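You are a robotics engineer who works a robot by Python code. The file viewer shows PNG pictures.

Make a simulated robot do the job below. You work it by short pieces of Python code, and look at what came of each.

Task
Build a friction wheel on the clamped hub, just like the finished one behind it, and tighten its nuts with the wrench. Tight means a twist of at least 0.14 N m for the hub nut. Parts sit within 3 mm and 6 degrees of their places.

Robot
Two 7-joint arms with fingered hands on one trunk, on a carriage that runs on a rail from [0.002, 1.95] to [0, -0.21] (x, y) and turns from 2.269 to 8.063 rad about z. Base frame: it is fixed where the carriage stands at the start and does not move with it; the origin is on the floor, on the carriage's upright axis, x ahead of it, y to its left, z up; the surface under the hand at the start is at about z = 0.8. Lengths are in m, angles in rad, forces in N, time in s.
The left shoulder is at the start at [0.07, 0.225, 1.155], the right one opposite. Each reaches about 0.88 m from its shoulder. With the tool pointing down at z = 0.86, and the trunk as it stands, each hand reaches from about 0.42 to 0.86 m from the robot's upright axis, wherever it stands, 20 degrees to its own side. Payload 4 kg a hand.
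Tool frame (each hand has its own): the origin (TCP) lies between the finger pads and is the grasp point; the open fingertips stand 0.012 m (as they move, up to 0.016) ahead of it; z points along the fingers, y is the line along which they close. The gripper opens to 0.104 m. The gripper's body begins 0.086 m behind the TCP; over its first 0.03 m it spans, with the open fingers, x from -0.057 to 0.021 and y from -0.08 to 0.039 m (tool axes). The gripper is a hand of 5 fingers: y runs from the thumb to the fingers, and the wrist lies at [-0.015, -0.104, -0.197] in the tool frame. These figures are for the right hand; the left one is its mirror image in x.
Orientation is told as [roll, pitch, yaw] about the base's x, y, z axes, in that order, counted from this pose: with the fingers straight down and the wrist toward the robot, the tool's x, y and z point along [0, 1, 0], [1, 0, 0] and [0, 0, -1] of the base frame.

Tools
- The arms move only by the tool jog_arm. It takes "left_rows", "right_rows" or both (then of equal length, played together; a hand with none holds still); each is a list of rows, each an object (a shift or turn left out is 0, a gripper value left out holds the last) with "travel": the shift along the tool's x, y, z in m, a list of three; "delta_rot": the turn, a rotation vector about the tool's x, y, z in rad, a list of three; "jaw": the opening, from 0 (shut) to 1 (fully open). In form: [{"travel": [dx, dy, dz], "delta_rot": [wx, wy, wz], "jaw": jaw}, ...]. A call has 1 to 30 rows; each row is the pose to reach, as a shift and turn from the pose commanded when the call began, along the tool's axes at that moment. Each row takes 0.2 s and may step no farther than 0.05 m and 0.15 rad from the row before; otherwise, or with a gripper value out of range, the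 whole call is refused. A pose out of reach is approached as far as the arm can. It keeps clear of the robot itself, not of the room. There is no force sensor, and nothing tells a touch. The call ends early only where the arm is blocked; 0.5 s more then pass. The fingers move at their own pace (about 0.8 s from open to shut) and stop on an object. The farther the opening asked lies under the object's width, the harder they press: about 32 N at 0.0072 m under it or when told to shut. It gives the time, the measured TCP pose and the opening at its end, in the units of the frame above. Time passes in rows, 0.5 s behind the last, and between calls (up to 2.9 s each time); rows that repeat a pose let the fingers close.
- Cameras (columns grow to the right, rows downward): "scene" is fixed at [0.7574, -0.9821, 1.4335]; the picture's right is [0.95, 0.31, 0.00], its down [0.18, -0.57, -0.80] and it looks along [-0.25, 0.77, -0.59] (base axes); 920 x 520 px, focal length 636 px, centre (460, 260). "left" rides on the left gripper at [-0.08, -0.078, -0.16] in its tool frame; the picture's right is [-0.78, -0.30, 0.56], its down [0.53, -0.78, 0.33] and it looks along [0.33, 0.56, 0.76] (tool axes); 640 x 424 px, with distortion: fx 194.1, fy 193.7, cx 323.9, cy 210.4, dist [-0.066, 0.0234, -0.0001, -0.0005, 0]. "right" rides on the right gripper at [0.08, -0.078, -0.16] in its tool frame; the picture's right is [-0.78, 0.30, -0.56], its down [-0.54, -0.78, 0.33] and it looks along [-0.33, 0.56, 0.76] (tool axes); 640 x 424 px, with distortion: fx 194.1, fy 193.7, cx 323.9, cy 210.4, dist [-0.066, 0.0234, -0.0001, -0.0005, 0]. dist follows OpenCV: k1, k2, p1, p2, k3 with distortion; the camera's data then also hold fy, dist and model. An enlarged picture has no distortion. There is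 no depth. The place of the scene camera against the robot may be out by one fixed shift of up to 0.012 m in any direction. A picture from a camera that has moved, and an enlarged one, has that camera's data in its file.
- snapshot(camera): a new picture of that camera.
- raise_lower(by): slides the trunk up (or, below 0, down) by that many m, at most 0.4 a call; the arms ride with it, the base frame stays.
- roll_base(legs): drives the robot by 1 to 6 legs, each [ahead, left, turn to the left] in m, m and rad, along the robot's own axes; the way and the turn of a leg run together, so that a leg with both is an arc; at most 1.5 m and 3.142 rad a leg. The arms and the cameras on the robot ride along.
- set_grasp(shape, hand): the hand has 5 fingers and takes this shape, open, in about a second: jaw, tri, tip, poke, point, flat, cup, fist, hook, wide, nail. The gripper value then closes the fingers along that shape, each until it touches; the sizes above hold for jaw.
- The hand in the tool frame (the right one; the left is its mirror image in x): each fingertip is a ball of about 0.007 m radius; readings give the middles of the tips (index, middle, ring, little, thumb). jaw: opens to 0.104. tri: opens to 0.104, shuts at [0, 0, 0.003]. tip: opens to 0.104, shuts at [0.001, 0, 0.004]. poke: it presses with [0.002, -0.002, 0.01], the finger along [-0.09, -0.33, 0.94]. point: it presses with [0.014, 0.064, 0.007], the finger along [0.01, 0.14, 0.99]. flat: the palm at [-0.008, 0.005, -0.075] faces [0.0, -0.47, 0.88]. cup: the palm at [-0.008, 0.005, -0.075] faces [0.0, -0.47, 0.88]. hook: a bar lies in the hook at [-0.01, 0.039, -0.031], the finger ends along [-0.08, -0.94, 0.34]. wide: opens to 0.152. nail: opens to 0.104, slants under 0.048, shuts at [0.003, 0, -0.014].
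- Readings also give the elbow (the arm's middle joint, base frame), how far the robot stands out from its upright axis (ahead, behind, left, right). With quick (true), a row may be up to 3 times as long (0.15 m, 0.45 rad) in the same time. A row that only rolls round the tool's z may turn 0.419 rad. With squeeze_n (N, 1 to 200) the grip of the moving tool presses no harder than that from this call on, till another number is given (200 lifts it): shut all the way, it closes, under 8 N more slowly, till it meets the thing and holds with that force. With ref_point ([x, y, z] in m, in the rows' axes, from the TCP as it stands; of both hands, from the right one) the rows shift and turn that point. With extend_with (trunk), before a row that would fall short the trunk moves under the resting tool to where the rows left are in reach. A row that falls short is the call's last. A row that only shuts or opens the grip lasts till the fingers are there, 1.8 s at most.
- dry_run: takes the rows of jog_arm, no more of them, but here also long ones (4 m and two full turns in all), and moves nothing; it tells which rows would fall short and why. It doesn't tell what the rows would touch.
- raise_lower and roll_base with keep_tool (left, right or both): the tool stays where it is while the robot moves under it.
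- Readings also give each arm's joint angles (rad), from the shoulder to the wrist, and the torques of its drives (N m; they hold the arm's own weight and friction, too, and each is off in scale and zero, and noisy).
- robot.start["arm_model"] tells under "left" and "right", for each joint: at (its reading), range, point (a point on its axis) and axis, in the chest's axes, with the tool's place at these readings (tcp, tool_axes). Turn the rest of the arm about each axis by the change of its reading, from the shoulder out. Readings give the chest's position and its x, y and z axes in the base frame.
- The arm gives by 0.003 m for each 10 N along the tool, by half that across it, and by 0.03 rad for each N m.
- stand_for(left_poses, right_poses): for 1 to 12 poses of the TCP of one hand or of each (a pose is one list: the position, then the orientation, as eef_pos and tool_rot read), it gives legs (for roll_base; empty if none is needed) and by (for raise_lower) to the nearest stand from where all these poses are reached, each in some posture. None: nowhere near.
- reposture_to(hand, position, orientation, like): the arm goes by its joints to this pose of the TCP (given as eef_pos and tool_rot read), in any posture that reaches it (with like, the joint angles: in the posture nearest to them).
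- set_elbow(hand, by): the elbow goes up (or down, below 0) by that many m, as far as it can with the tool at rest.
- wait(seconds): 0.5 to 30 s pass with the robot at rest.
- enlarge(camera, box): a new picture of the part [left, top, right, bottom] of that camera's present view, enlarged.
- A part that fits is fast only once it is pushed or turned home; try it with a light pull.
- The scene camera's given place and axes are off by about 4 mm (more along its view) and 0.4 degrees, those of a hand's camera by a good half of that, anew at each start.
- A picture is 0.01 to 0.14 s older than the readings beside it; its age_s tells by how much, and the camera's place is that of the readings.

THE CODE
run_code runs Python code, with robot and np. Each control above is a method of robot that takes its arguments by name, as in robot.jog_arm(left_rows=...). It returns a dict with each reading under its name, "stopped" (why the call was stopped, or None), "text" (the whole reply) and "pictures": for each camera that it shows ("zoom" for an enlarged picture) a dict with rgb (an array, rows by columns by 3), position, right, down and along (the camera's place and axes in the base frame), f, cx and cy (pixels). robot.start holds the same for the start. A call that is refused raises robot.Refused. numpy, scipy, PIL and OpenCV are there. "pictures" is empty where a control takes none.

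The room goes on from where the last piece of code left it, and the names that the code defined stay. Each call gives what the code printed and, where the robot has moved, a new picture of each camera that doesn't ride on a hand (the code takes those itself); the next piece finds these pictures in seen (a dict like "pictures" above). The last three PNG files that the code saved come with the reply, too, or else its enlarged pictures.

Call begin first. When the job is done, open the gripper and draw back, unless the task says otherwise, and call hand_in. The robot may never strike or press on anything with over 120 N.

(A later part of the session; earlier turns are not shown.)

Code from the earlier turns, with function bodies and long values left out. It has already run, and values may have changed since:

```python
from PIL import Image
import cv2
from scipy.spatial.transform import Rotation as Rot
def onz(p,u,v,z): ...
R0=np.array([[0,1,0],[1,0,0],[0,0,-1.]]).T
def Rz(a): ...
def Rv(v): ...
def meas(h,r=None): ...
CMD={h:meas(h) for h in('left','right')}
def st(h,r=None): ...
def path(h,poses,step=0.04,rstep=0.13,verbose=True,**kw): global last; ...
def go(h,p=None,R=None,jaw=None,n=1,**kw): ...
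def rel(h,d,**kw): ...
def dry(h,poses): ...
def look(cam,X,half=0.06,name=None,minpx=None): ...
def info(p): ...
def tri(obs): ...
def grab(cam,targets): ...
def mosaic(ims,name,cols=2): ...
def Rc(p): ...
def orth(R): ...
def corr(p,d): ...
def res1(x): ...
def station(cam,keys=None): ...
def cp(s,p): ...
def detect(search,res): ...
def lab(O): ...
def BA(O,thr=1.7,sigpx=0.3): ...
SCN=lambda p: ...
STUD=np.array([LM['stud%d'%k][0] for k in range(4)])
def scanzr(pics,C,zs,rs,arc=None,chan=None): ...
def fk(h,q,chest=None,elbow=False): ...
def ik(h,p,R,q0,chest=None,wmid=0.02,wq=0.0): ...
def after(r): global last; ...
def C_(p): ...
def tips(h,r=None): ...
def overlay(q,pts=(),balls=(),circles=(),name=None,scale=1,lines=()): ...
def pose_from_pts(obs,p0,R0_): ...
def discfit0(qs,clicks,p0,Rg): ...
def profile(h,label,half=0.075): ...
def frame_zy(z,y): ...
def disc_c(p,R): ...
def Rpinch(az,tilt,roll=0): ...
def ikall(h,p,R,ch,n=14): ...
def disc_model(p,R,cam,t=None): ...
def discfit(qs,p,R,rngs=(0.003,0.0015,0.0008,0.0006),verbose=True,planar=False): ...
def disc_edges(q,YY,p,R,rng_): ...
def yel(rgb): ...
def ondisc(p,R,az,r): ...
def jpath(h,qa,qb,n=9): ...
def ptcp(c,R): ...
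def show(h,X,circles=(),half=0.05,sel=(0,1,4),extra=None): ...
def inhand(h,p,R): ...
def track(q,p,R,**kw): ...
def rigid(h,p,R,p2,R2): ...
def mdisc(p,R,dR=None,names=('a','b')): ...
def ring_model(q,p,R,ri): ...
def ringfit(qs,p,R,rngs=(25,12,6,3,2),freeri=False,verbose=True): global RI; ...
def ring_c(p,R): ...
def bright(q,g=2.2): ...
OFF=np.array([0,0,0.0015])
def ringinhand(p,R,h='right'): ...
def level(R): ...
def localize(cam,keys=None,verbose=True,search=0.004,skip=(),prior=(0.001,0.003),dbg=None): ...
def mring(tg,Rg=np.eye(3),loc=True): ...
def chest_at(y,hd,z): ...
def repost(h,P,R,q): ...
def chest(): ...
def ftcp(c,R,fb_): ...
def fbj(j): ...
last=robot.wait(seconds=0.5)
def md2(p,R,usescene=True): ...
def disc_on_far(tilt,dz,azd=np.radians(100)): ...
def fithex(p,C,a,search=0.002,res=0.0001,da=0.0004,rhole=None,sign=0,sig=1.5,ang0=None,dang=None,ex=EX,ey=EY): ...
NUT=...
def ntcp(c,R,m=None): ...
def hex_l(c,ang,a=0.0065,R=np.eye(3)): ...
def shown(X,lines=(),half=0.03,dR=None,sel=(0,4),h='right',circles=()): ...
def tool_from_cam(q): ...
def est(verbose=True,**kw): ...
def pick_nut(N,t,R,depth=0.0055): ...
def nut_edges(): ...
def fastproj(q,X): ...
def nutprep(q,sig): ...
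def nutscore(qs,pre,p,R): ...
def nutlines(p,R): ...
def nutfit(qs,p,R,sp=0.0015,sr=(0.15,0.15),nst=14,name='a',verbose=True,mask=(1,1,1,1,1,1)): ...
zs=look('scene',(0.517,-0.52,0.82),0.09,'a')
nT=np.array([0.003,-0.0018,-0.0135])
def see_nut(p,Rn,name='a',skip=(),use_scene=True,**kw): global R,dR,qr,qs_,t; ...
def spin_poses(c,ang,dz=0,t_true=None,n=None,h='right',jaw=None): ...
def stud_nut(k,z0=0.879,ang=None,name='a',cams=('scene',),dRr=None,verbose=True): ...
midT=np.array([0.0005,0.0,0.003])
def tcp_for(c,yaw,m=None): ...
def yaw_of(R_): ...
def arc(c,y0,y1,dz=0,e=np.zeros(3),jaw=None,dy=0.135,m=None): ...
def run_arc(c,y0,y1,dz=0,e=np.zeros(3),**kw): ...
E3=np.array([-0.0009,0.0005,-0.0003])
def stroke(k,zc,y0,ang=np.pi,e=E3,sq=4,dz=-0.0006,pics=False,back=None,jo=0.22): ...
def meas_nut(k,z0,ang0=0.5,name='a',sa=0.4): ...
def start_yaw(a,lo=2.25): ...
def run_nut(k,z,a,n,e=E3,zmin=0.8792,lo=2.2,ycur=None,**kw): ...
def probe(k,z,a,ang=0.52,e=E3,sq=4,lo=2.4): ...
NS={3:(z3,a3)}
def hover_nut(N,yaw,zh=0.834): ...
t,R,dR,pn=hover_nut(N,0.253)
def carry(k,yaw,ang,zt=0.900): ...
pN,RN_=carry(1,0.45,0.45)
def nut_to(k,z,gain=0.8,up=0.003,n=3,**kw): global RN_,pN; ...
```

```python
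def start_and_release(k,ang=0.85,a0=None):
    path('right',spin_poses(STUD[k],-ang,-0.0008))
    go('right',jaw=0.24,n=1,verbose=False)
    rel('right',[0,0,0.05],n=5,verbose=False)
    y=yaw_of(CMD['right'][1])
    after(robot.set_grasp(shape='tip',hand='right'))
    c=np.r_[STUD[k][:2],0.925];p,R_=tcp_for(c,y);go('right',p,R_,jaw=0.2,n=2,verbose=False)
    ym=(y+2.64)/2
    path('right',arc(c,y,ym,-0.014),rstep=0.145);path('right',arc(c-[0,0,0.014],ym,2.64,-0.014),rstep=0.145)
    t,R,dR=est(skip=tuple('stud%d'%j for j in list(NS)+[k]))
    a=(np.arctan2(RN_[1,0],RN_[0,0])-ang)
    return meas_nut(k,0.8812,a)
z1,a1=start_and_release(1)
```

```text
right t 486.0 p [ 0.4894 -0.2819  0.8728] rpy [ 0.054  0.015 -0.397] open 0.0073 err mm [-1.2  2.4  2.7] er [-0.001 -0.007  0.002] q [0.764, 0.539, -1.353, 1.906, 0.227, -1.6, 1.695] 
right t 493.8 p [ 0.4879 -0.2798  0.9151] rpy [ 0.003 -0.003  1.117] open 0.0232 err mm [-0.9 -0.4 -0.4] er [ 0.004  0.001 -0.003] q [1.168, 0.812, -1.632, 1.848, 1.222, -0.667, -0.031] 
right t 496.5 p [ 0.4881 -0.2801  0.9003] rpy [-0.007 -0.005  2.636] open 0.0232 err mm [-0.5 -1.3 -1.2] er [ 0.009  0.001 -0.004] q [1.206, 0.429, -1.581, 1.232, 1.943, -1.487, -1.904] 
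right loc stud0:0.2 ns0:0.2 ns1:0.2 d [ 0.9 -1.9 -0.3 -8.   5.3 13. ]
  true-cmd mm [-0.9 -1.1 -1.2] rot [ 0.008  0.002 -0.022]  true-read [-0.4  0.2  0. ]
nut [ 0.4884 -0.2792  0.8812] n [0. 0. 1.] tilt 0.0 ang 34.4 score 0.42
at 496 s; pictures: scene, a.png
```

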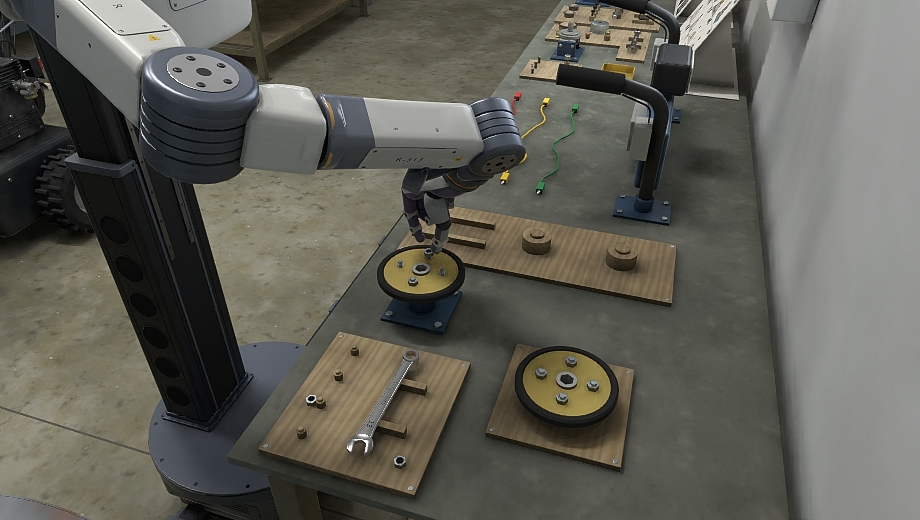

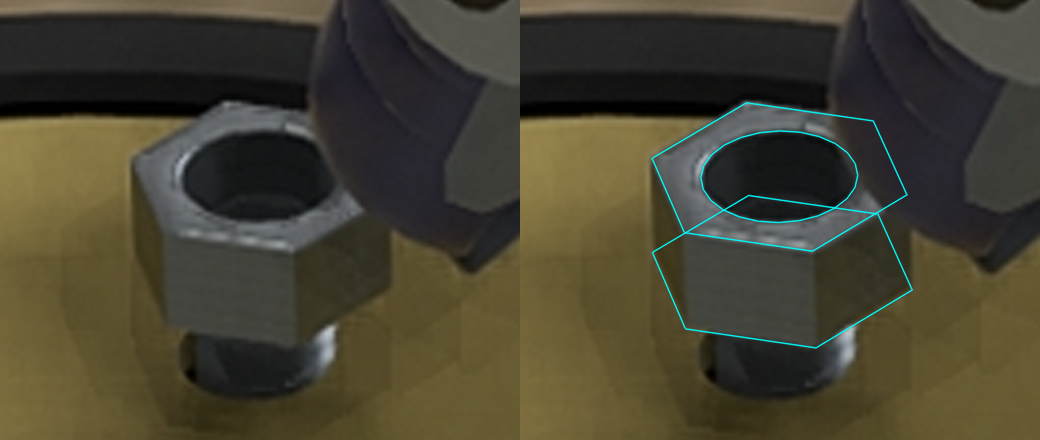

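```python
def run_nut(k,z,a,n,e=E3,zmin=0.8765,lo=2.1,**kw):
    for i in range(n):
        y0=start_yaw(a,lo);ang=min(np.pi,y0+0.8)
        rem=(z-0.8753)/0.00125*2*np.pi
        if rem<ang-0.5: ang=max(rem+0.6,0.7)
        yc=yaw_of(CMD['right'][1])%(2*np.pi)
        if abs(yc-y0)>0.01:
            zc=CMD['right'][0][2]-OFF[2]-midT[2]-e[2]
            path('right',arc(np.r_[STUD[k][:2],zc],yc,y0,0,e),rstep=0.145,verbose=False)
        zc=max(z-0.0013,zmin)
        if not stroke(k,zc,y0,ang,e=e,dz=-min(0.0008,zc-zmin),back=2.64,jo=0.2,**kw): print('stroke failed');break
        z2,a2=meas_nut(k,z-0.0005*ang/np.pi,a-ang,sa=0.25)
        print('  stroke',i,'ang %.2f'%ang,'dz %.2f'%((z2-z)*1000),'slip deg %.1f'%np.degrees((a2-(a-ang)+np.pi/6)%(np.pi/3)-np.pi/6))
        bad=z-z2<0.0002
        z,a=z2,a2
        if bad or z<0.87545: break
    return z,a
E1=np.array([0.0005,0,-0.0003])
z1,a1=run_nut(1,z1,a1,5,e=E1)
```

```text
open 0.0078 -> 0.0029 [[0.001, 0.0079, 0.0051], [0.0, -0.0096, 0.0033]]
nut [ 0.4884 -0.2792  0.8807] n [0. 0. 1.] tilt 0.0 ang 40.0 score 0.39
  stroke 0 ang 3.14 dz -0.57 slip deg 5.6
open 0.0101 -> 0.0077 [[0.0008, 0.0083, 0.002], [-0.0019, -0.0087, 0.0022]]
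nut [ 0.4884 -0.2792  0.8802] n [0. 0. 1.] tilt 0.0 ang 33.5 score 0.36
  stroke 1 ang 3.14 dz -0.46 slip deg -6.5
open 0.0094 -> 0.0056 [[0.0029, 0.0086, 0.0037], [-0.0009, -0.0088, 0.0032]]
nut [ 0.4884 -0.2792  0.8796] n [0. 0. 1.] tilt 0.0 ang 47.6 score 0.33
  stroke 2 ang 3.14 dz -0.59 slip deg 14.2
open 0.0081 -> 0.0049 [[0.0012, 0.0109, 0.0038], [0.0, -0.011, 0.0028]]
nut [ 0.4884 -0.2792  0.879 ] n [0. 0. 1.] tilt 0.0 ang 54.6 score 0.32
  stroke 3 ang 3.14 dz -0.64 slip deg 7.0
open 0.0006 -> 0.0020 [[0.0008, 0.0083, 0.0044], [-0.0003, -0.0115, 0.0026]]
nut [ 0.4884 -0.2792  0.8783] n [0. 0. 1.] tilt 0.0 ang 2.8 score 0.35
  stroke 4 ang 3.14 dz -0.62 slip deg 8.1
at 577 s; pictures: scene, a.png
```

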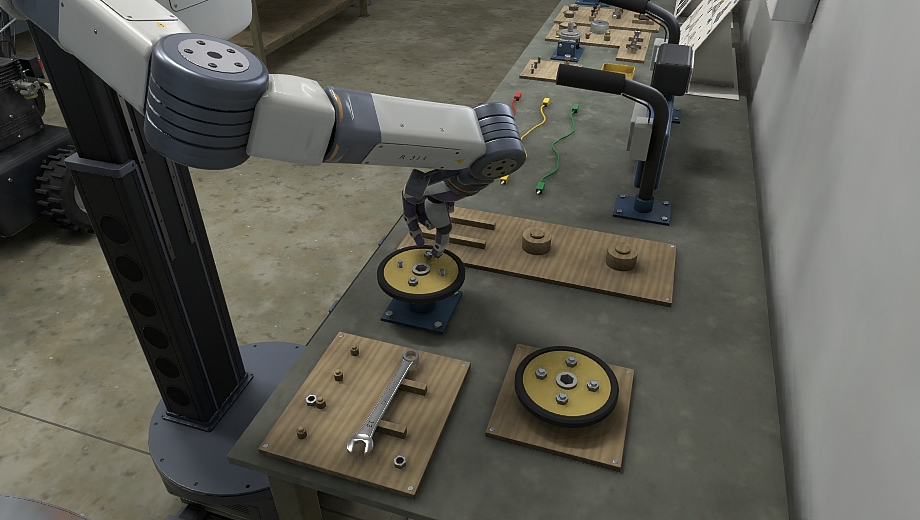

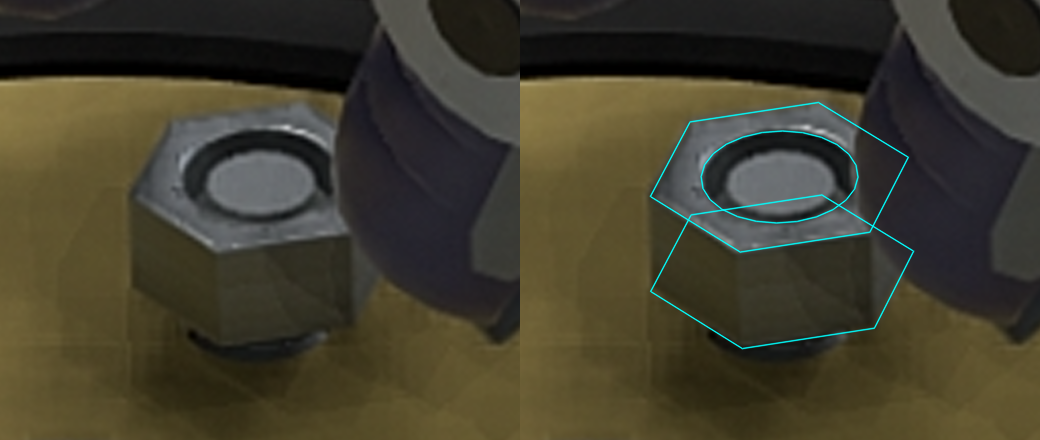

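```python
st('right');print(last['right_elbow'],last['left_eef_pos'])
z1,a1=run_nut(1,z1,a1,6,e=E1,pics=True)
```

```text
right t 576.7 p [ 0.4889 -0.2788  0.8922] rpy [-0.003  0.     2.639] open 0.0244 err mm [-0.2 -0.  -1.7] er [ 0.003 -0.001 -0.001] q [1.258, 0.415, -1.695, 1.216, 2.018, -1.429, -1.937] 
[0.3733, -0.535, 1.1976] [0.4768, -0.1393, 1.2904]
open 0.0067 -> 0.0033 [[0.0021, 0.0113, 0.0034], [0.0002, -0.0099, 0.0029]]
nut [ 0.4884 -0.2792  0.8777] n [0. 0. 1.] tilt 0.0 ang 18.0 score 0.32
  stroke 0 ang 2.94 dz -0.59 slip deg 3.8
open 0.0243 -> 0.0247 [[0.0014, 0.0176, 0.0036], [0.0, -0.0189, 0.0031]]
nut [ 0.4884 -0.2792  0.8778] n [0. 0. 1.] tilt 0.0 ang 19.1 score 0.32
  stroke 1 ang 3.14 dz 0.03 slip deg 1.1
at 618 s; pictures: scene, b.png, a.png
```

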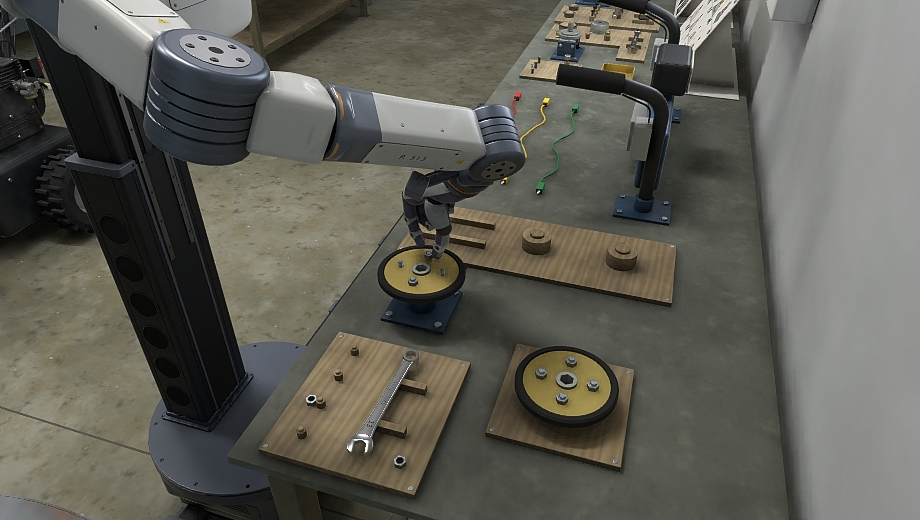

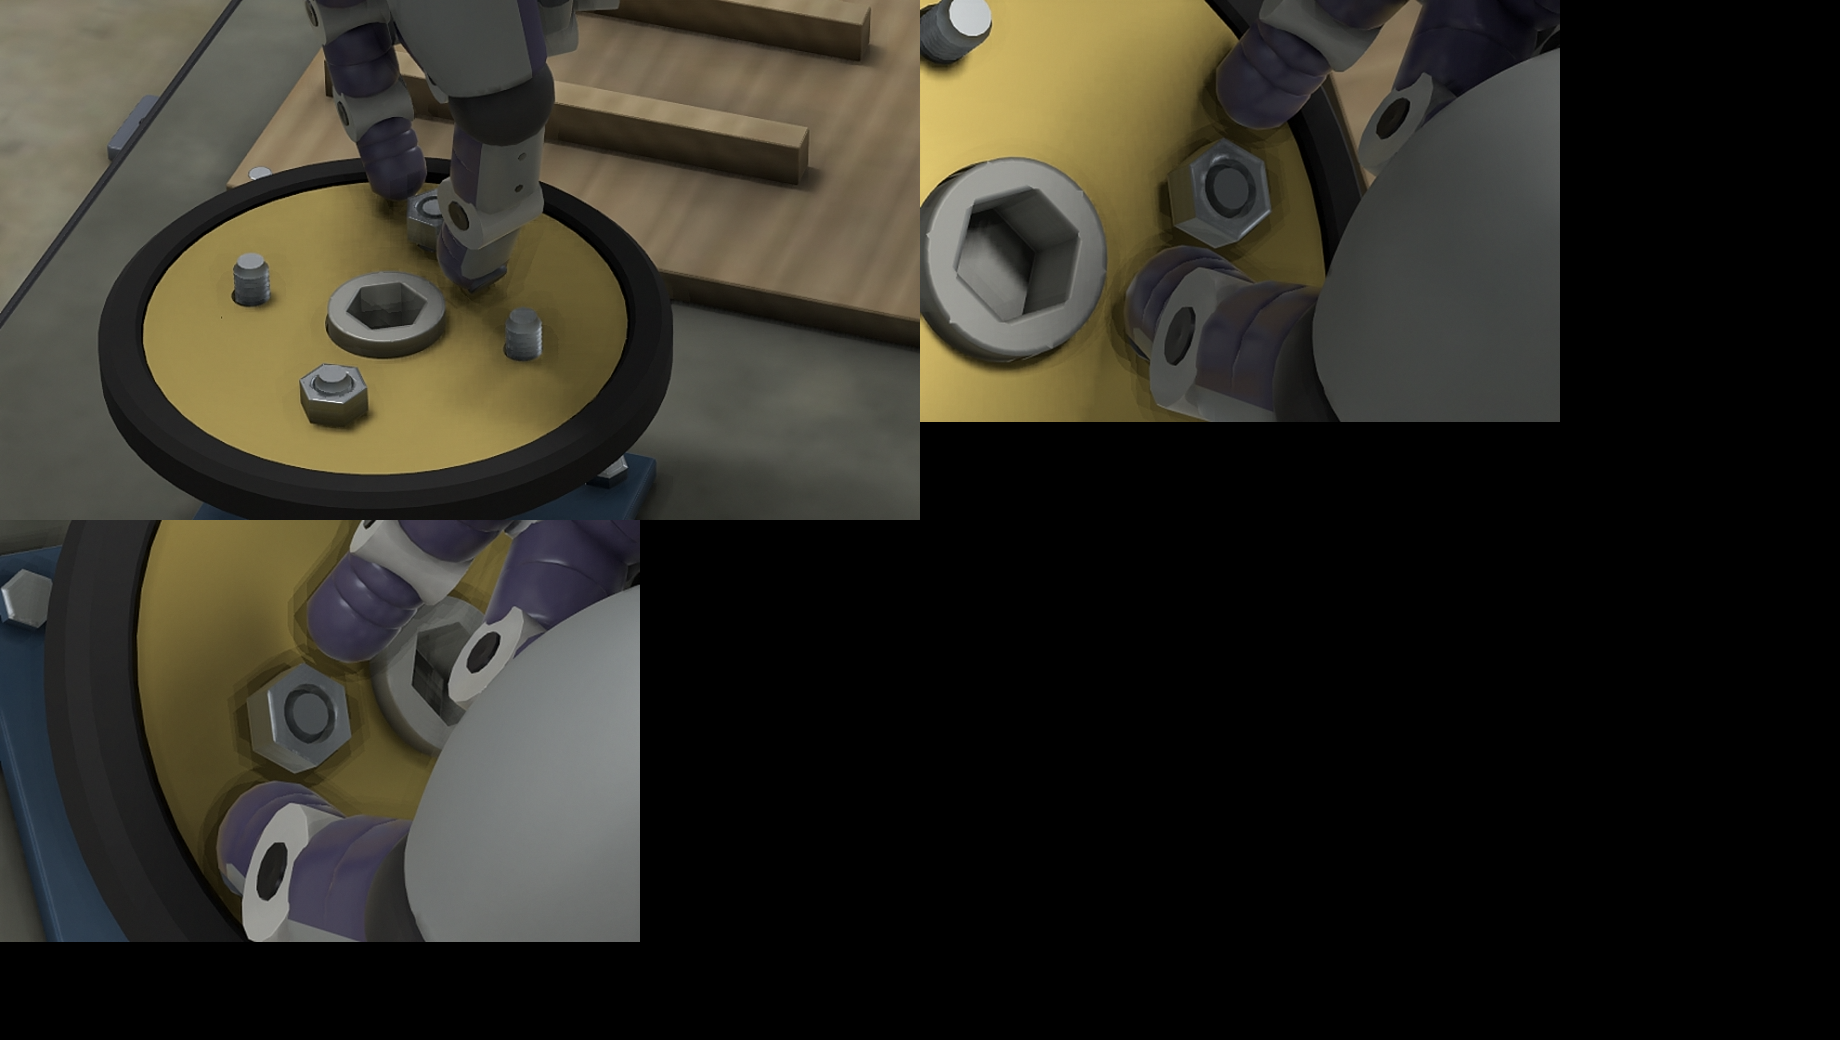

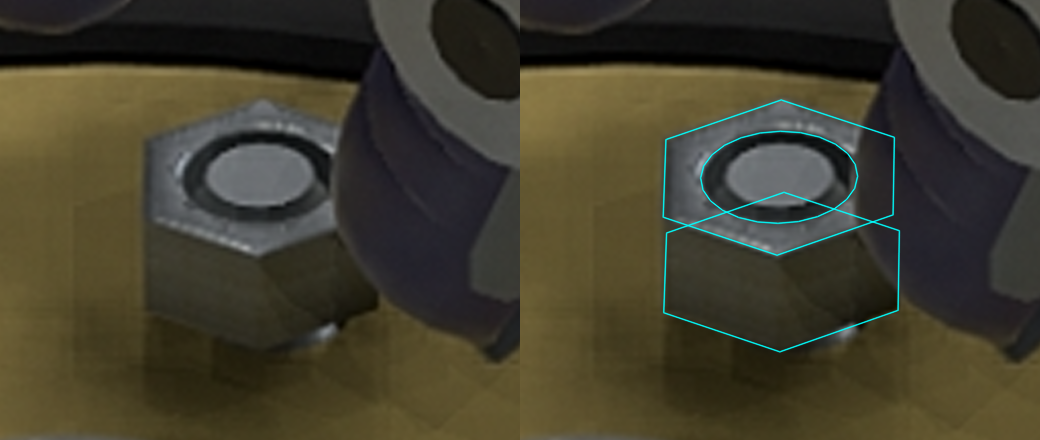

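```python
def gap(): 
    T=np.array(last['right_fingertips']);return T[0,1]-T[4,1]
def stroke(k,zc,y0,ang=np.pi,e=E3,sq=4,dz=-0.0006,pics=False,back=None,jo=0.2):
    c=np.r_[STUD[k][:2],zc];p,R_=tcp_for(c,y0)
    if not path('right',[(p+e+[0,0,0.003],R_,0.19,3)],squeeze_n=sq,verbose=False): return False
    er=meas('right')[0]-CMD['right'][0];up=float(np.clip(0.0008-er[2],0,0.002))
    for tr in range(3):
        if not path('right',[(p+e+[0,0,up],R_,None,1),(p+e+[0,0,up],R_,0.0,1)],verbose=False): return False
        if gap()<0.029: break
        print('  not closed',gap());up+=0.001
        path('right',[(p+e+[0,0,up+0.001],R_,0.2,1)],verbose=False)
    else: 
        rel('right',[0,0,0.012]);return False
    g0=gap();ims=[]
    if pics: ims.append(look('scene',c,0.025,minpx=40)['rgb']);ims.append(look('right',c,0.025,minpx=30)['rgb'])
    if not run_arc(c+[0,0,up],y0,y0-ang,dz-up,e): return False
    tp=np.array(last['right_fingertips'])[[0,4]];er2=meas('right')[0]-CMD['right'][0]
    if pics: ims.append(look('right',c,0.025,minpx=30)['rgb'])
    print('gap %.4f -> %.4f up %.1f'%(g0,gap(),up*1000),'err',np.round(er*1000,1),np.round(er2*1000,1))
    tc,Rc_=CMD['right']
    path('right',[(tc+[0,0,0.001],Rc_,jo,1),(tc+[0,0,0.012-dz],Rc_,None,2)],verbose=False)
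    ok=run_arc(c+[0,0,0.012],y0-ang,y0 if back is None else back,0,e)
    if pics: mosaic(ims,'b',2)
    return ok
z1,a1=run_nut(1,z1,a1,2,e=E1,pics=True)
```

```text
gap 0.0231 -> 0.0232 up 1.8 err [-0.5  0.4 -1. ] [ 1.  -0.3  1.9]
nut [ 0.4884 -0.2792  0.8772] n [0. 0. 1.] tilt 0.0 ang 24.3 score 0.30
  stroke 0 ang 3.14 dz -0.57 slip deg 5.3
gap 0.0217 -> 0.0218 up 1.1 err [ 0.4  0.  -0.3] [0.6 1.  2.3]
nut [ 0.4884 -0.2792  0.8766] n [0. 0. 1.] tilt 0.0 ang 32.4 score 0.27
  stroke 1 ang 3.14 dz -0.65 slip deg 8.1
at 650 s; pictures: scene, b.png, a.png
```

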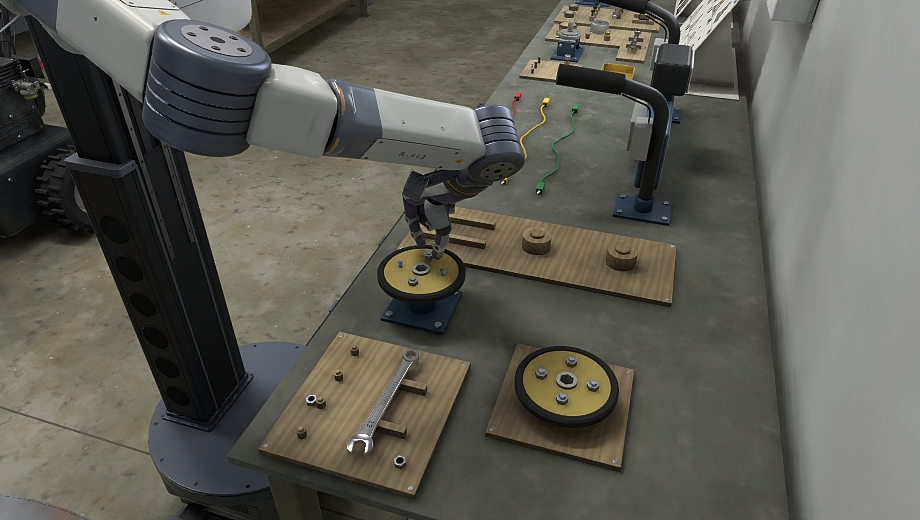

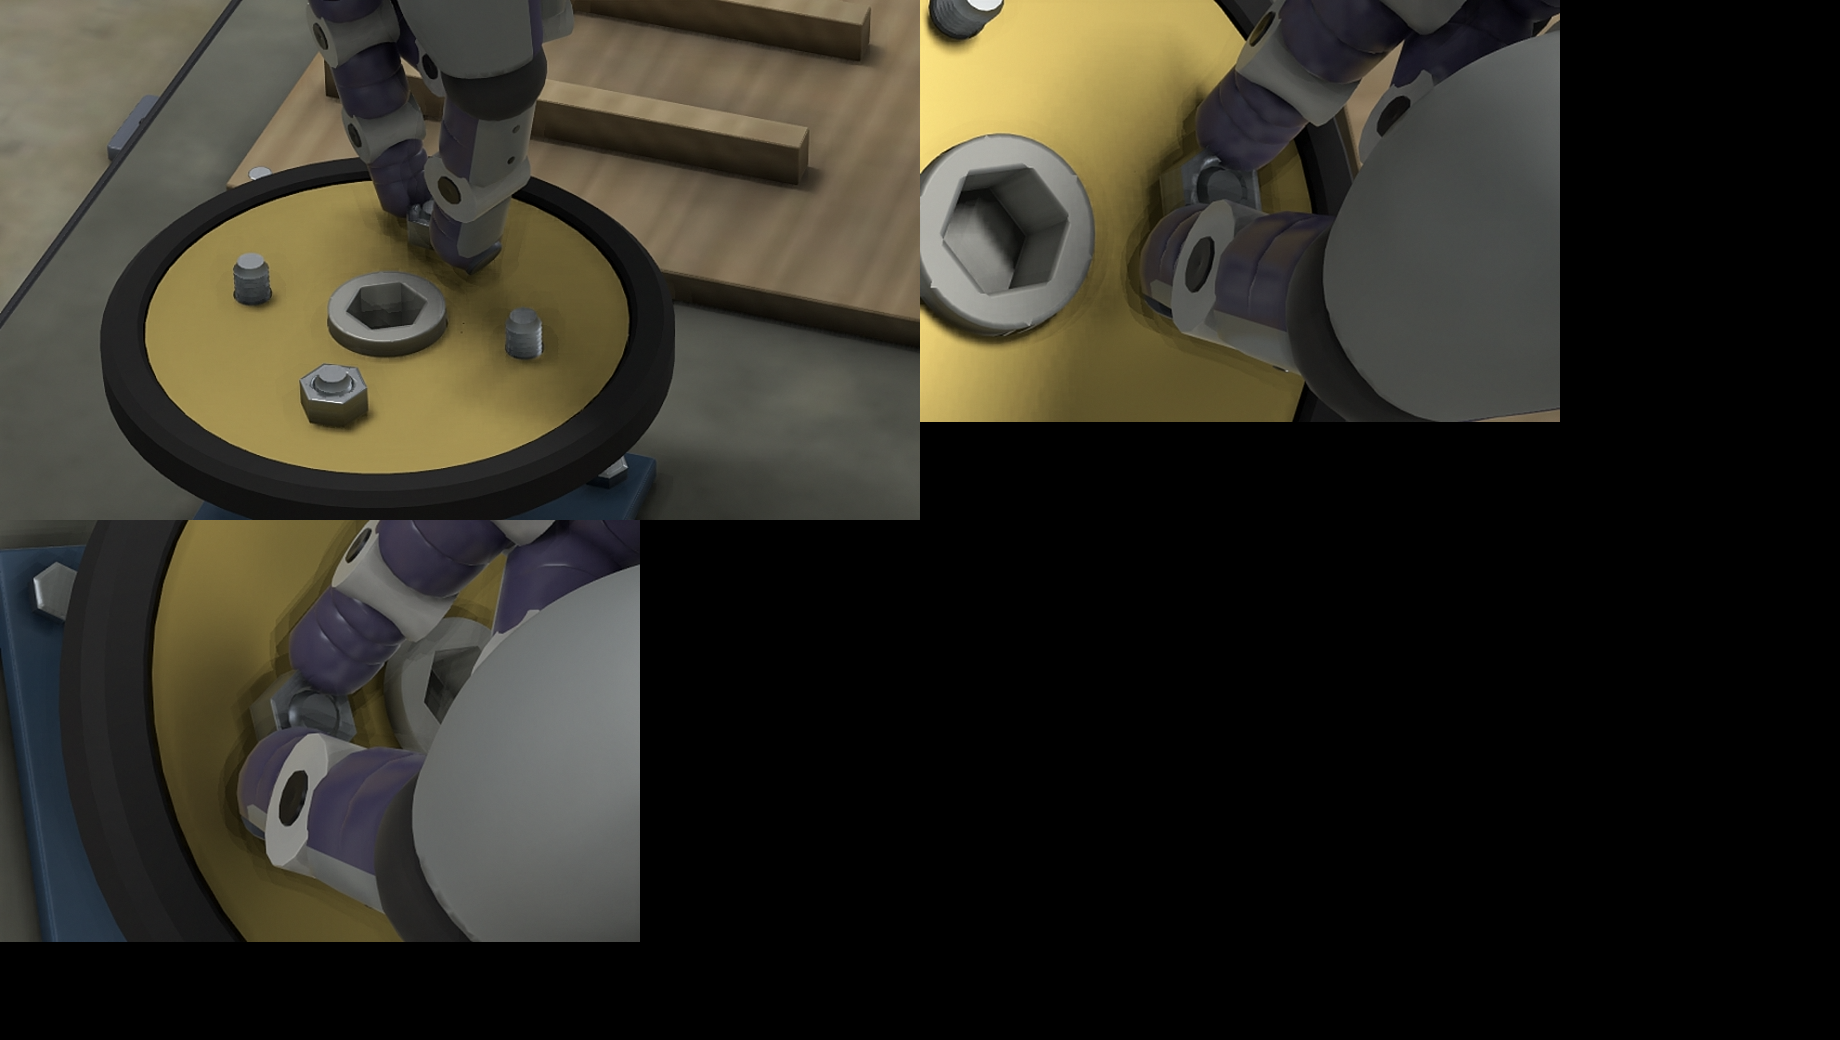

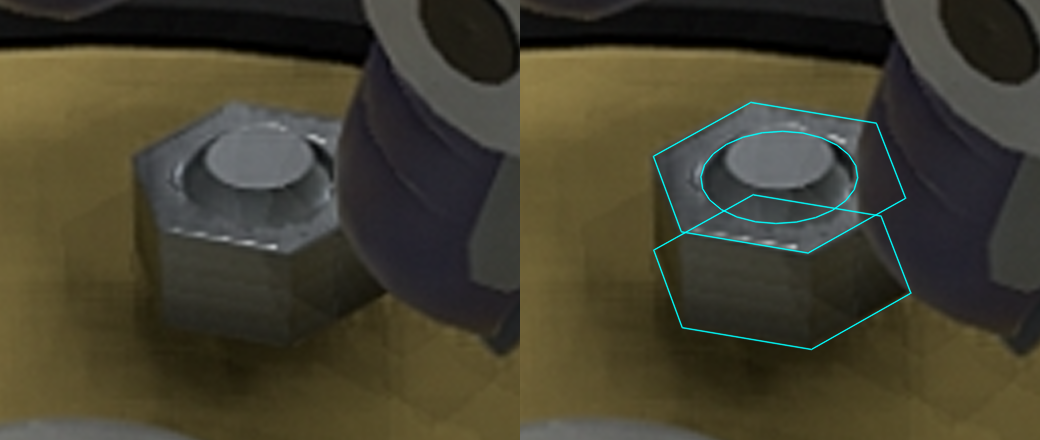

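```python
z1,a1=run_nut(1,z1,a1,4,e=E1)
z1,a1=probe(1,z1,a1,e=E1)
```

```text
gap 0.0234 -> 0.0228 up 1.9 err [-0.4 -0.4 -1.1] [0.5 0.1 1.2]
nut [ 0.4884 -0.2792  0.8759] n [0. 0. 1.] tilt 0.0 ang 37.6 score 0.25
  stroke 0 ang 3.14 dz -0.67 slip deg 5.2
gap 0.0230 -> 0.0109 up 1.3 err [ 0.2  1.1 -0.5] [ 0.8 -1.3  3.8]
nut [ 0.4884 -0.2792  0.8753] n [0. 0. 1.] tilt 0.0 ang 49.3 score 0.23
  stroke 1 ang 3.14 dz -0.63 slip deg 11.6
gap 0.0227 -> 0.0133 up 1.9 err [ 0.1  0.3 -1.1] [0.  0.1 1.8]
nut [ 0.4884 -0.2792  0.8753] n [0. 0. 1.] tilt 0.0 ang 46.1 score 0.24
turned deg 3.2 of 29.8
at 688 s; pictures: scene, a.png
```

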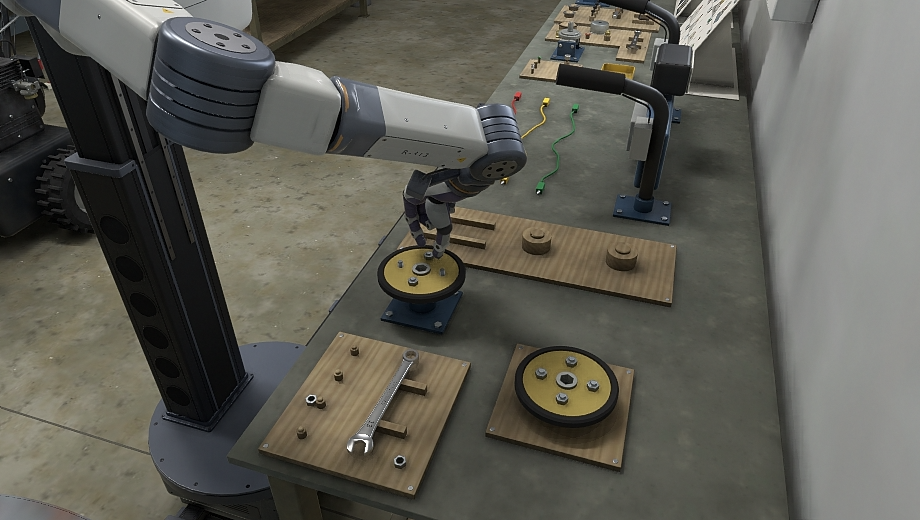

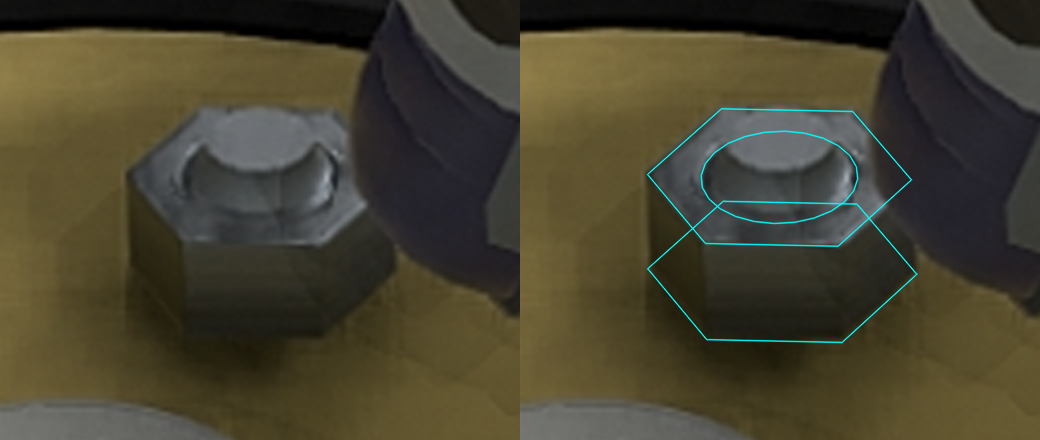

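```python
NS[1]=(z1,a1)
def leave(k,yaw):
    y=yaw_of(CMD['right'][1])%(2*np.pi)
    c=np.r_[STUD[k][:2],0.94];p,R_=tcp_for(c,y);go('right',p,R_,n=3,verbose=False)
    path('right',arc(c,y,yaw),rstep=0.145,verbose=False)
    after(robot.set_grasp(shape='nail',hand='right'))
    go('right',jaw=0.22,squeeze_n=5)
leave(1,1.583)
N=NUT[3][0]
t,R,dR,pn=hover_nut(N,1.583)
```

```text
right t 694.1 p [ 0.4878 -0.2804  0.9438] rpy [ 0.002 -0.004  1.58 ] open 0.0222 err mm [0.1 0.  0. ] er [0. 0. 0.] q [1.461, 0.737, -1.897, 1.717, 1.951, -0.686, -0.878] 
right t 697.4 p [ 0.5643 -0.5821  0.8215] rpy [ 0.    -0.002  1.578] open 0.0231 err mm [-0.3  2.3  0. ] er [ 0.002  0.    -0.005] q [1.1, 0.74, -1.672, 0.613, 2.402, -1.246, -2.016] 
right loc ns0:0.2 ns1:0.2 ns3:0.1 fs0:0.1 d [-0.8  0.5 -1.1 -0.4 -2.9  2.2]
  true-cmd mm [-1.8  0.7  0.1] rot [ 0.001  0.002 -0.003]  true-read [-1.5 -1.5  0.1]
nut [ 0.5629 -0.5843  0.8145] n [0. 0. 1.] tilt 0.0 ang 29.3 score 0.35
tips mid - nut [-2.6  0.7 20. ]
at 697 s; pictures: scene, a.png
```

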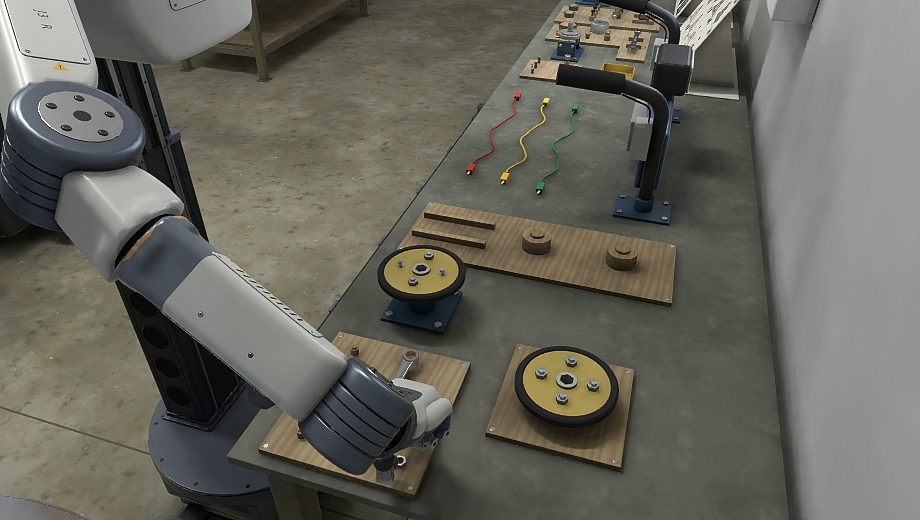

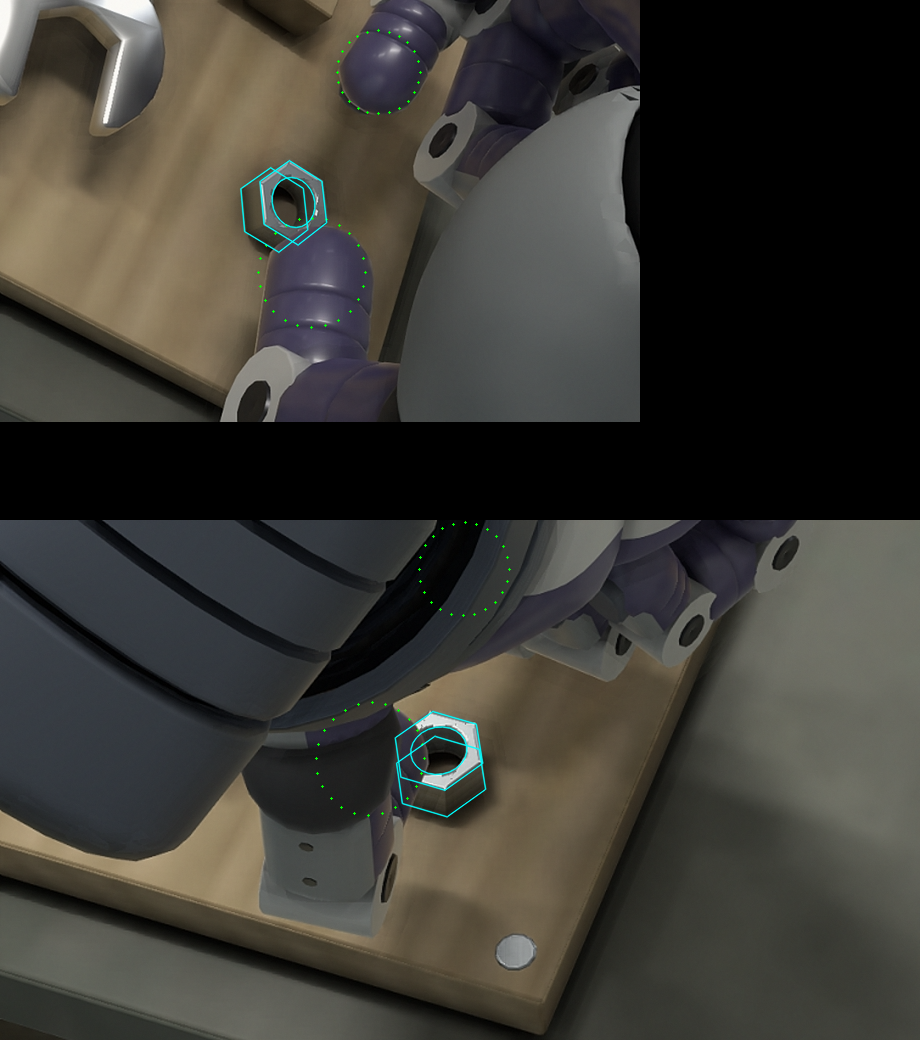

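```python
print(dry('right',[(CMD['right'][0]-[0,0,0.022],CMD['right'][1],None)]))
zA=corr(look('right',(0.53,-0.555,0.82),0.05),dR)
Image.fromarray(cv2.resize(zA['rgb'],None,fx=2,fy=2,interpolation=cv2.INTER_CUBIC)).save('a.png')
Image.fromarray(zs['rgb']).save('b.png'); print(zs.keys(), zs['rgb'].shape)
```

```text
every row is in reach
right fingertips at the last pose, as now bent (base frame): [[0.561, -0.564, 0.813], [0.574, -0.587, 0.846], [0.59, -0.59, 0.854], [0.601, -0.591, 0.86], [0.563, -0.602, 0.814]]
dict_keys(['position', 'right', 'down', 'along', 'f', 'cx', 'cy', 'age_s', 'rgb', 'cam']) (520, 920, 3)
at 697 s; pictures: scene, a.png, b.png
```

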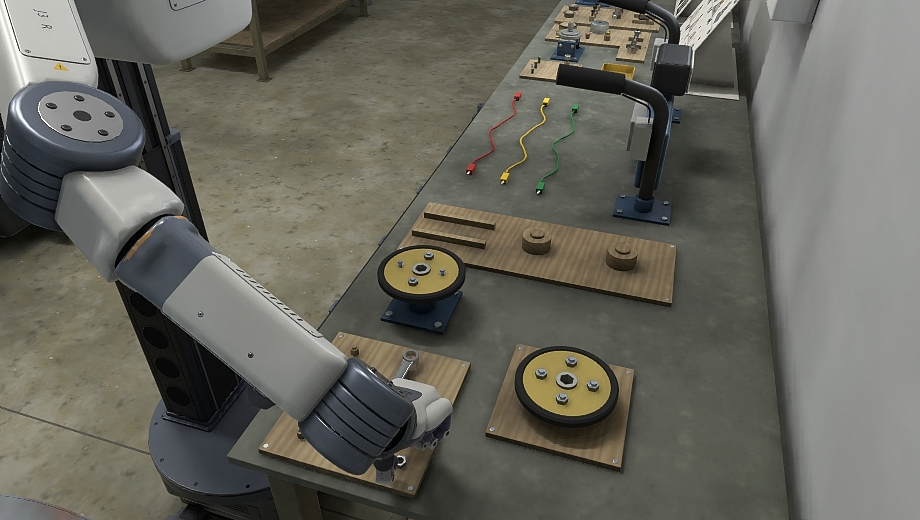

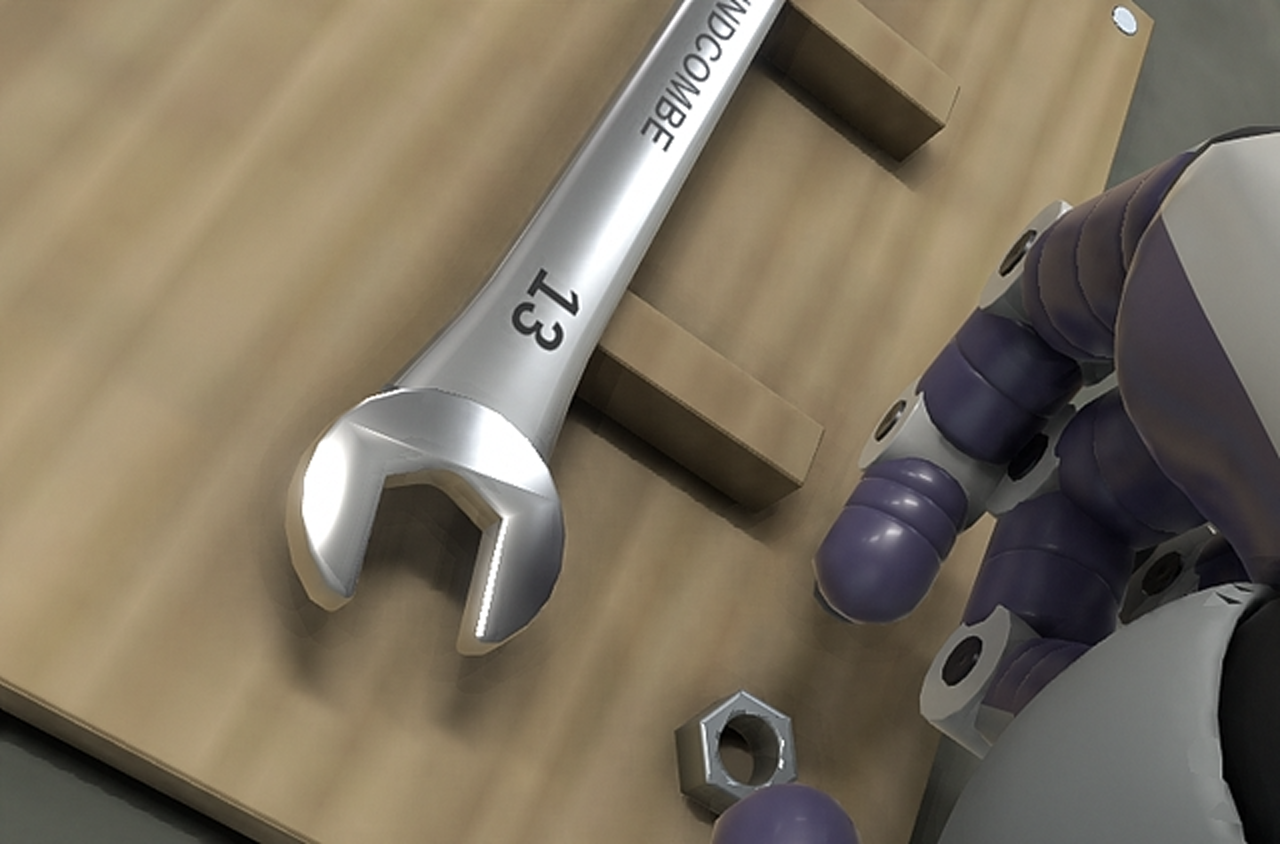

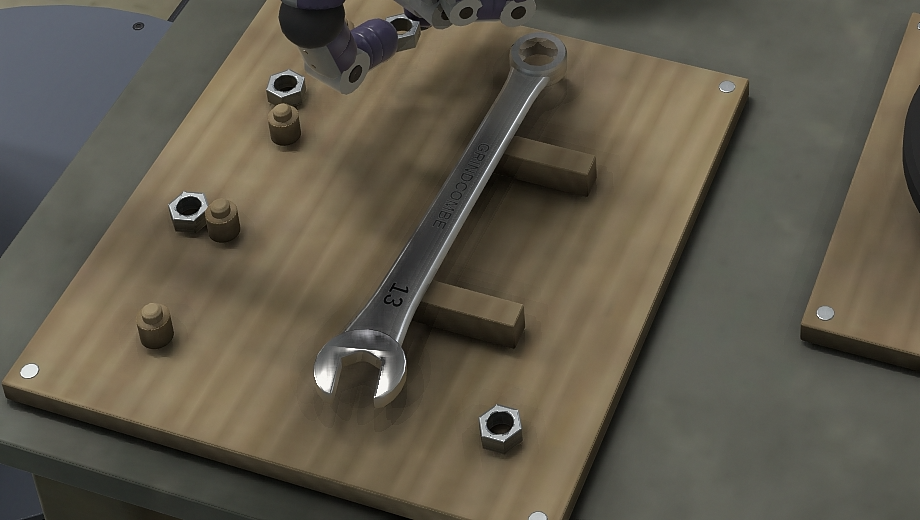

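```python
qS=C_(zs)
def T2(a,b): return tri([(zA,np.array(a)/2),(qS,np.array(b,float))])
try:
    print('rest top near corner',T2((802,485),(516,324)))
    print('rest top far corner',T2((824,430),(525,303)))
    print('rest2 top near',T2((945,125),(588,174)))
    print('rest2 top far',T2((960,90),(596,156)))
    print('rest bottom',onz(zA,np.array((754,512))/2,0.808))
    print('jaw r tip',T2((482,643),(379,397)))
    print('jaw l tip',T2((346,598),(327,392)))
    print('jaw r corner',T2((504,517),(383,358)))
except Exception as ex: print(ex)
```

```text
not enough values to unpack (expected 3, got 2)
at 697 s; pictures: none, as the robot has not moved
```

```python
def T2(a,b): return tri([(zA,a[0]/2,a[1]/2),(qS,b[0],b[1])])
print('rest top near corner',T2((802,485),(516,324)))
print('rest top far corner',T2((824,430),(525,303)))
print('rest2 top near',T2((945,125),(588,174)))
print('rest2 top far',T2((960,90),(596,156)))
print('rest bottom',onz(zA,754/2,512/2,0.808))
print('jaw r tip',T2((482,643),(379,397)))
print('jaw l tip',T2((346,598),(327,392)))
print('jaw r corner',T2((504,517),(383,358)))
```

```text
rest top near corner (array([ 0.5548, -0.5503,  0.8193]), array([0.53, 0.53]))
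rest top far corner (array([ 0.5546, -0.5415,  0.8198]), array([0.42, 0.42]))
rest2 top near (array([ 0.5548, -0.4806,  0.8195]), array([0.06, 0.06]))
rest2 top far (array([ 0.5548, -0.4722,  0.8199]), array([0.28, 0.28]))
rest bottom [ 0.5544 -0.5511  0.808 ]
jaw r tip (array([ 0.5251, -0.5939,  0.8242]), array([0.38, 0.38]))
jaw l tip (array([ 0.5098, -0.599 ,  0.8274]), array([0.02, 0.02]))
jaw r corner (array([ 0.5207, -0.5807,  0.8257]), array([0.38, 0.38]))
at 697 s; pictures: none, as the robot has not moved
```

```python
Rg=Rz(1.41)@R0;g=ntcp(np.r_[pn[:2],0.834],Rg)+[0.002,-0.0007,0]
go('right',g,Rg,n=3)
t,R,dR=est(skip=('stud1','stud3'))
pick_nut(pn,t,R)
```

```text
right t 698.4 p [ 0.5654 -0.5855  0.8217] rpy [0.005 0.002 1.407] open 0.0231 err mm [-1.5 -0.2  0.2] er [-0.001  0.005 -0.003] q [1.086, 0.812, -1.651, 0.735, 2.407, -1.108, -1.857] 
right loc ns0:0.3 ns1:0.2 ns3:0.1 fs0:0.3 d [ 0.5  0.8  0.7  0.5 -1.4 -1.6]
  true-cmd mm [-1.4  0.1 -0.4] rot [-0.001  0.004  0.001]  true-read [ 0.1  0.2 -0.6]
right t 700.7 p [ 0.5673 -0.5839  0.8023] rpy [ 0.002 -0.001  1.409] open 0.0125 err mm [0.6 0.9 1.3] er [ 0.001  0.002 -0.001] q [1.044, 0.757, -1.625, 0.639, 2.417, -1.122, -1.908] 
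[[0.004, 0.0105, -0.0141], [-0.0088, -0.0037, -0.0472], [-0.0247, -0.0068, -0.0547], [-0.0355, -0.0085, -0.0602], [0.0032, -0.0165, -0.0158]]
right t 701.7 p [ 0.5668 -0.5829  0.825 ] rpy [0.002 0.001 1.409] open 0.0086 err mm [ 0.1  1.9 -0. ] er [-0.001  0.002 -0.001] q [1.108, 0.824, -1.691, 0.764, 2.431, -1.091, -1.852] 
[[0.0037, 0.0098, -0.0134], [-0.0091, -0.0041, -0.0562], [-0.0249, -0.0054, -0.0632], [-0.0364, -0.0065, -0.069], [0.0038, -0.0123, -0.0148]]
at 702 s; pictures: scene, a.png, b.png
```

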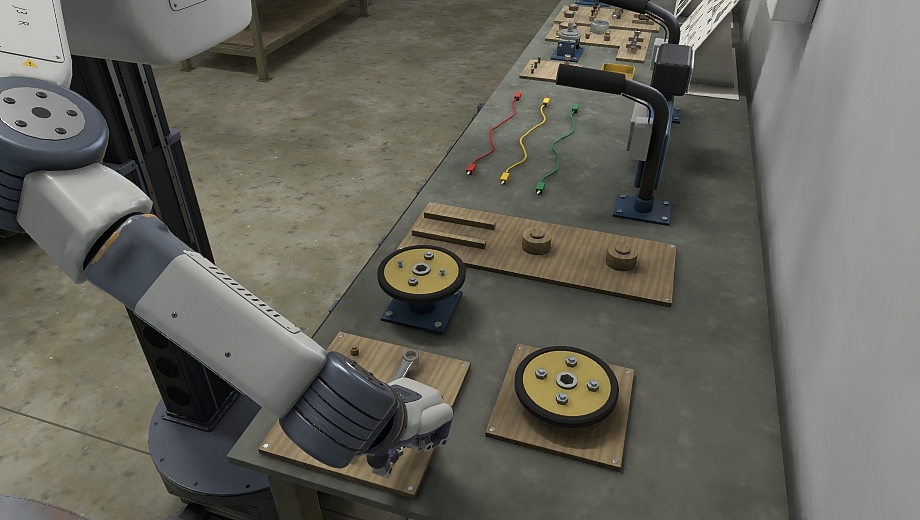

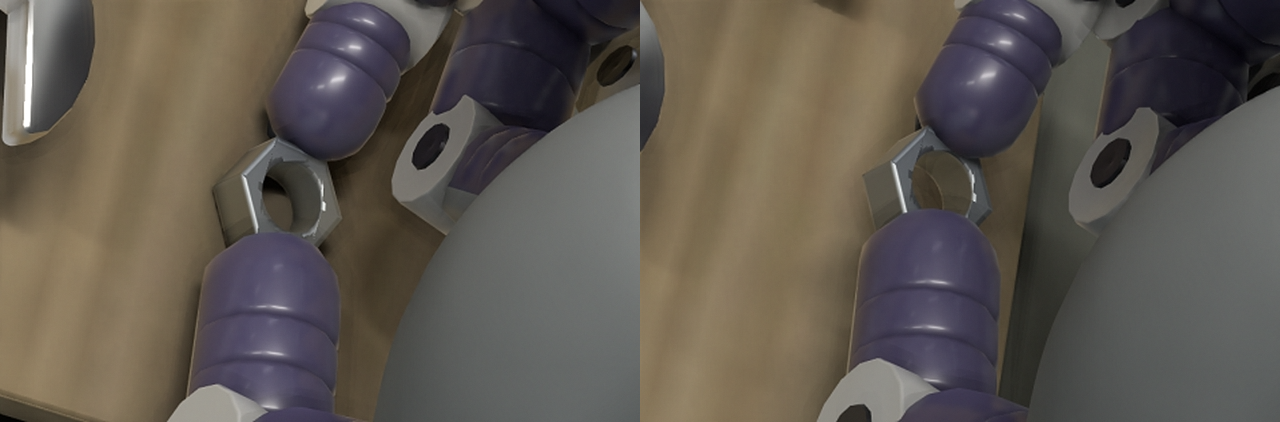

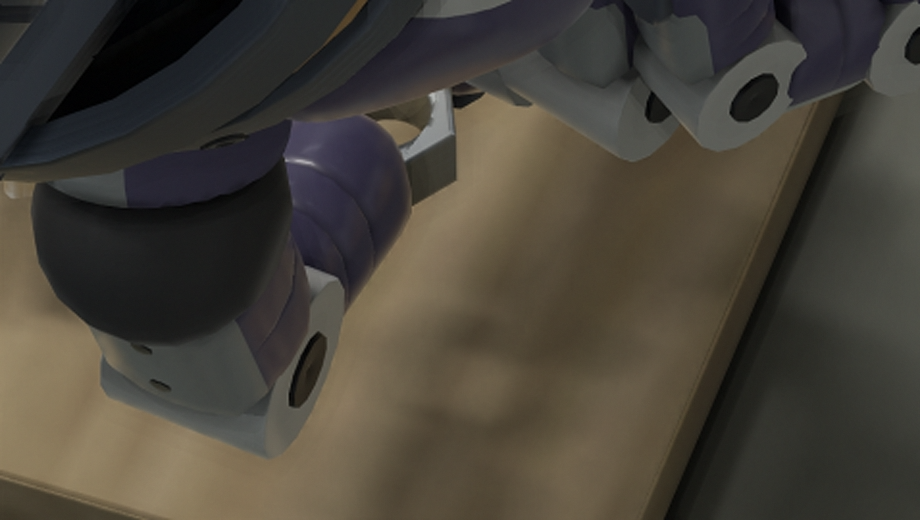

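```python
pN,RN_=carry(2,1.3,1.3+0.08)
```

```text
right t 705.8 p [ 0.5227 -0.3081  0.8882] rpy [0.003 0.002 1.296] open 0.0083 err mm [0.5 2.  0.9] er [-0.001  0.003 -0.004] q [1.433, 0.723, -2.028, 1.611, 1.897, -0.459, -0.7] 
right loc stud0:0.1 ns0:0.2 ns1:0.4 fs0:0.3 ds0:1.7 d [-0.6  1.3 -0.4  1.  -3.5 -0.2]
  true-cmd mm [-1.1  1.2 -0.3] rot [-0.001  0.005 -0.004]  true-read [-1.6 -0.8 -1.2]
nut [ 0.5176 -0.3093  0.8984] n [-0.018  0.075  0.997] tilt 4.4 ang 17.5 score 0.38
in tool [ 0.0033 -0.0014 -0.0129] tips [[0.0037, 0.0098, -0.0134], [0.0038, -0.0123, -0.0148]]
at 706 s; pictures: scene, a.png
```

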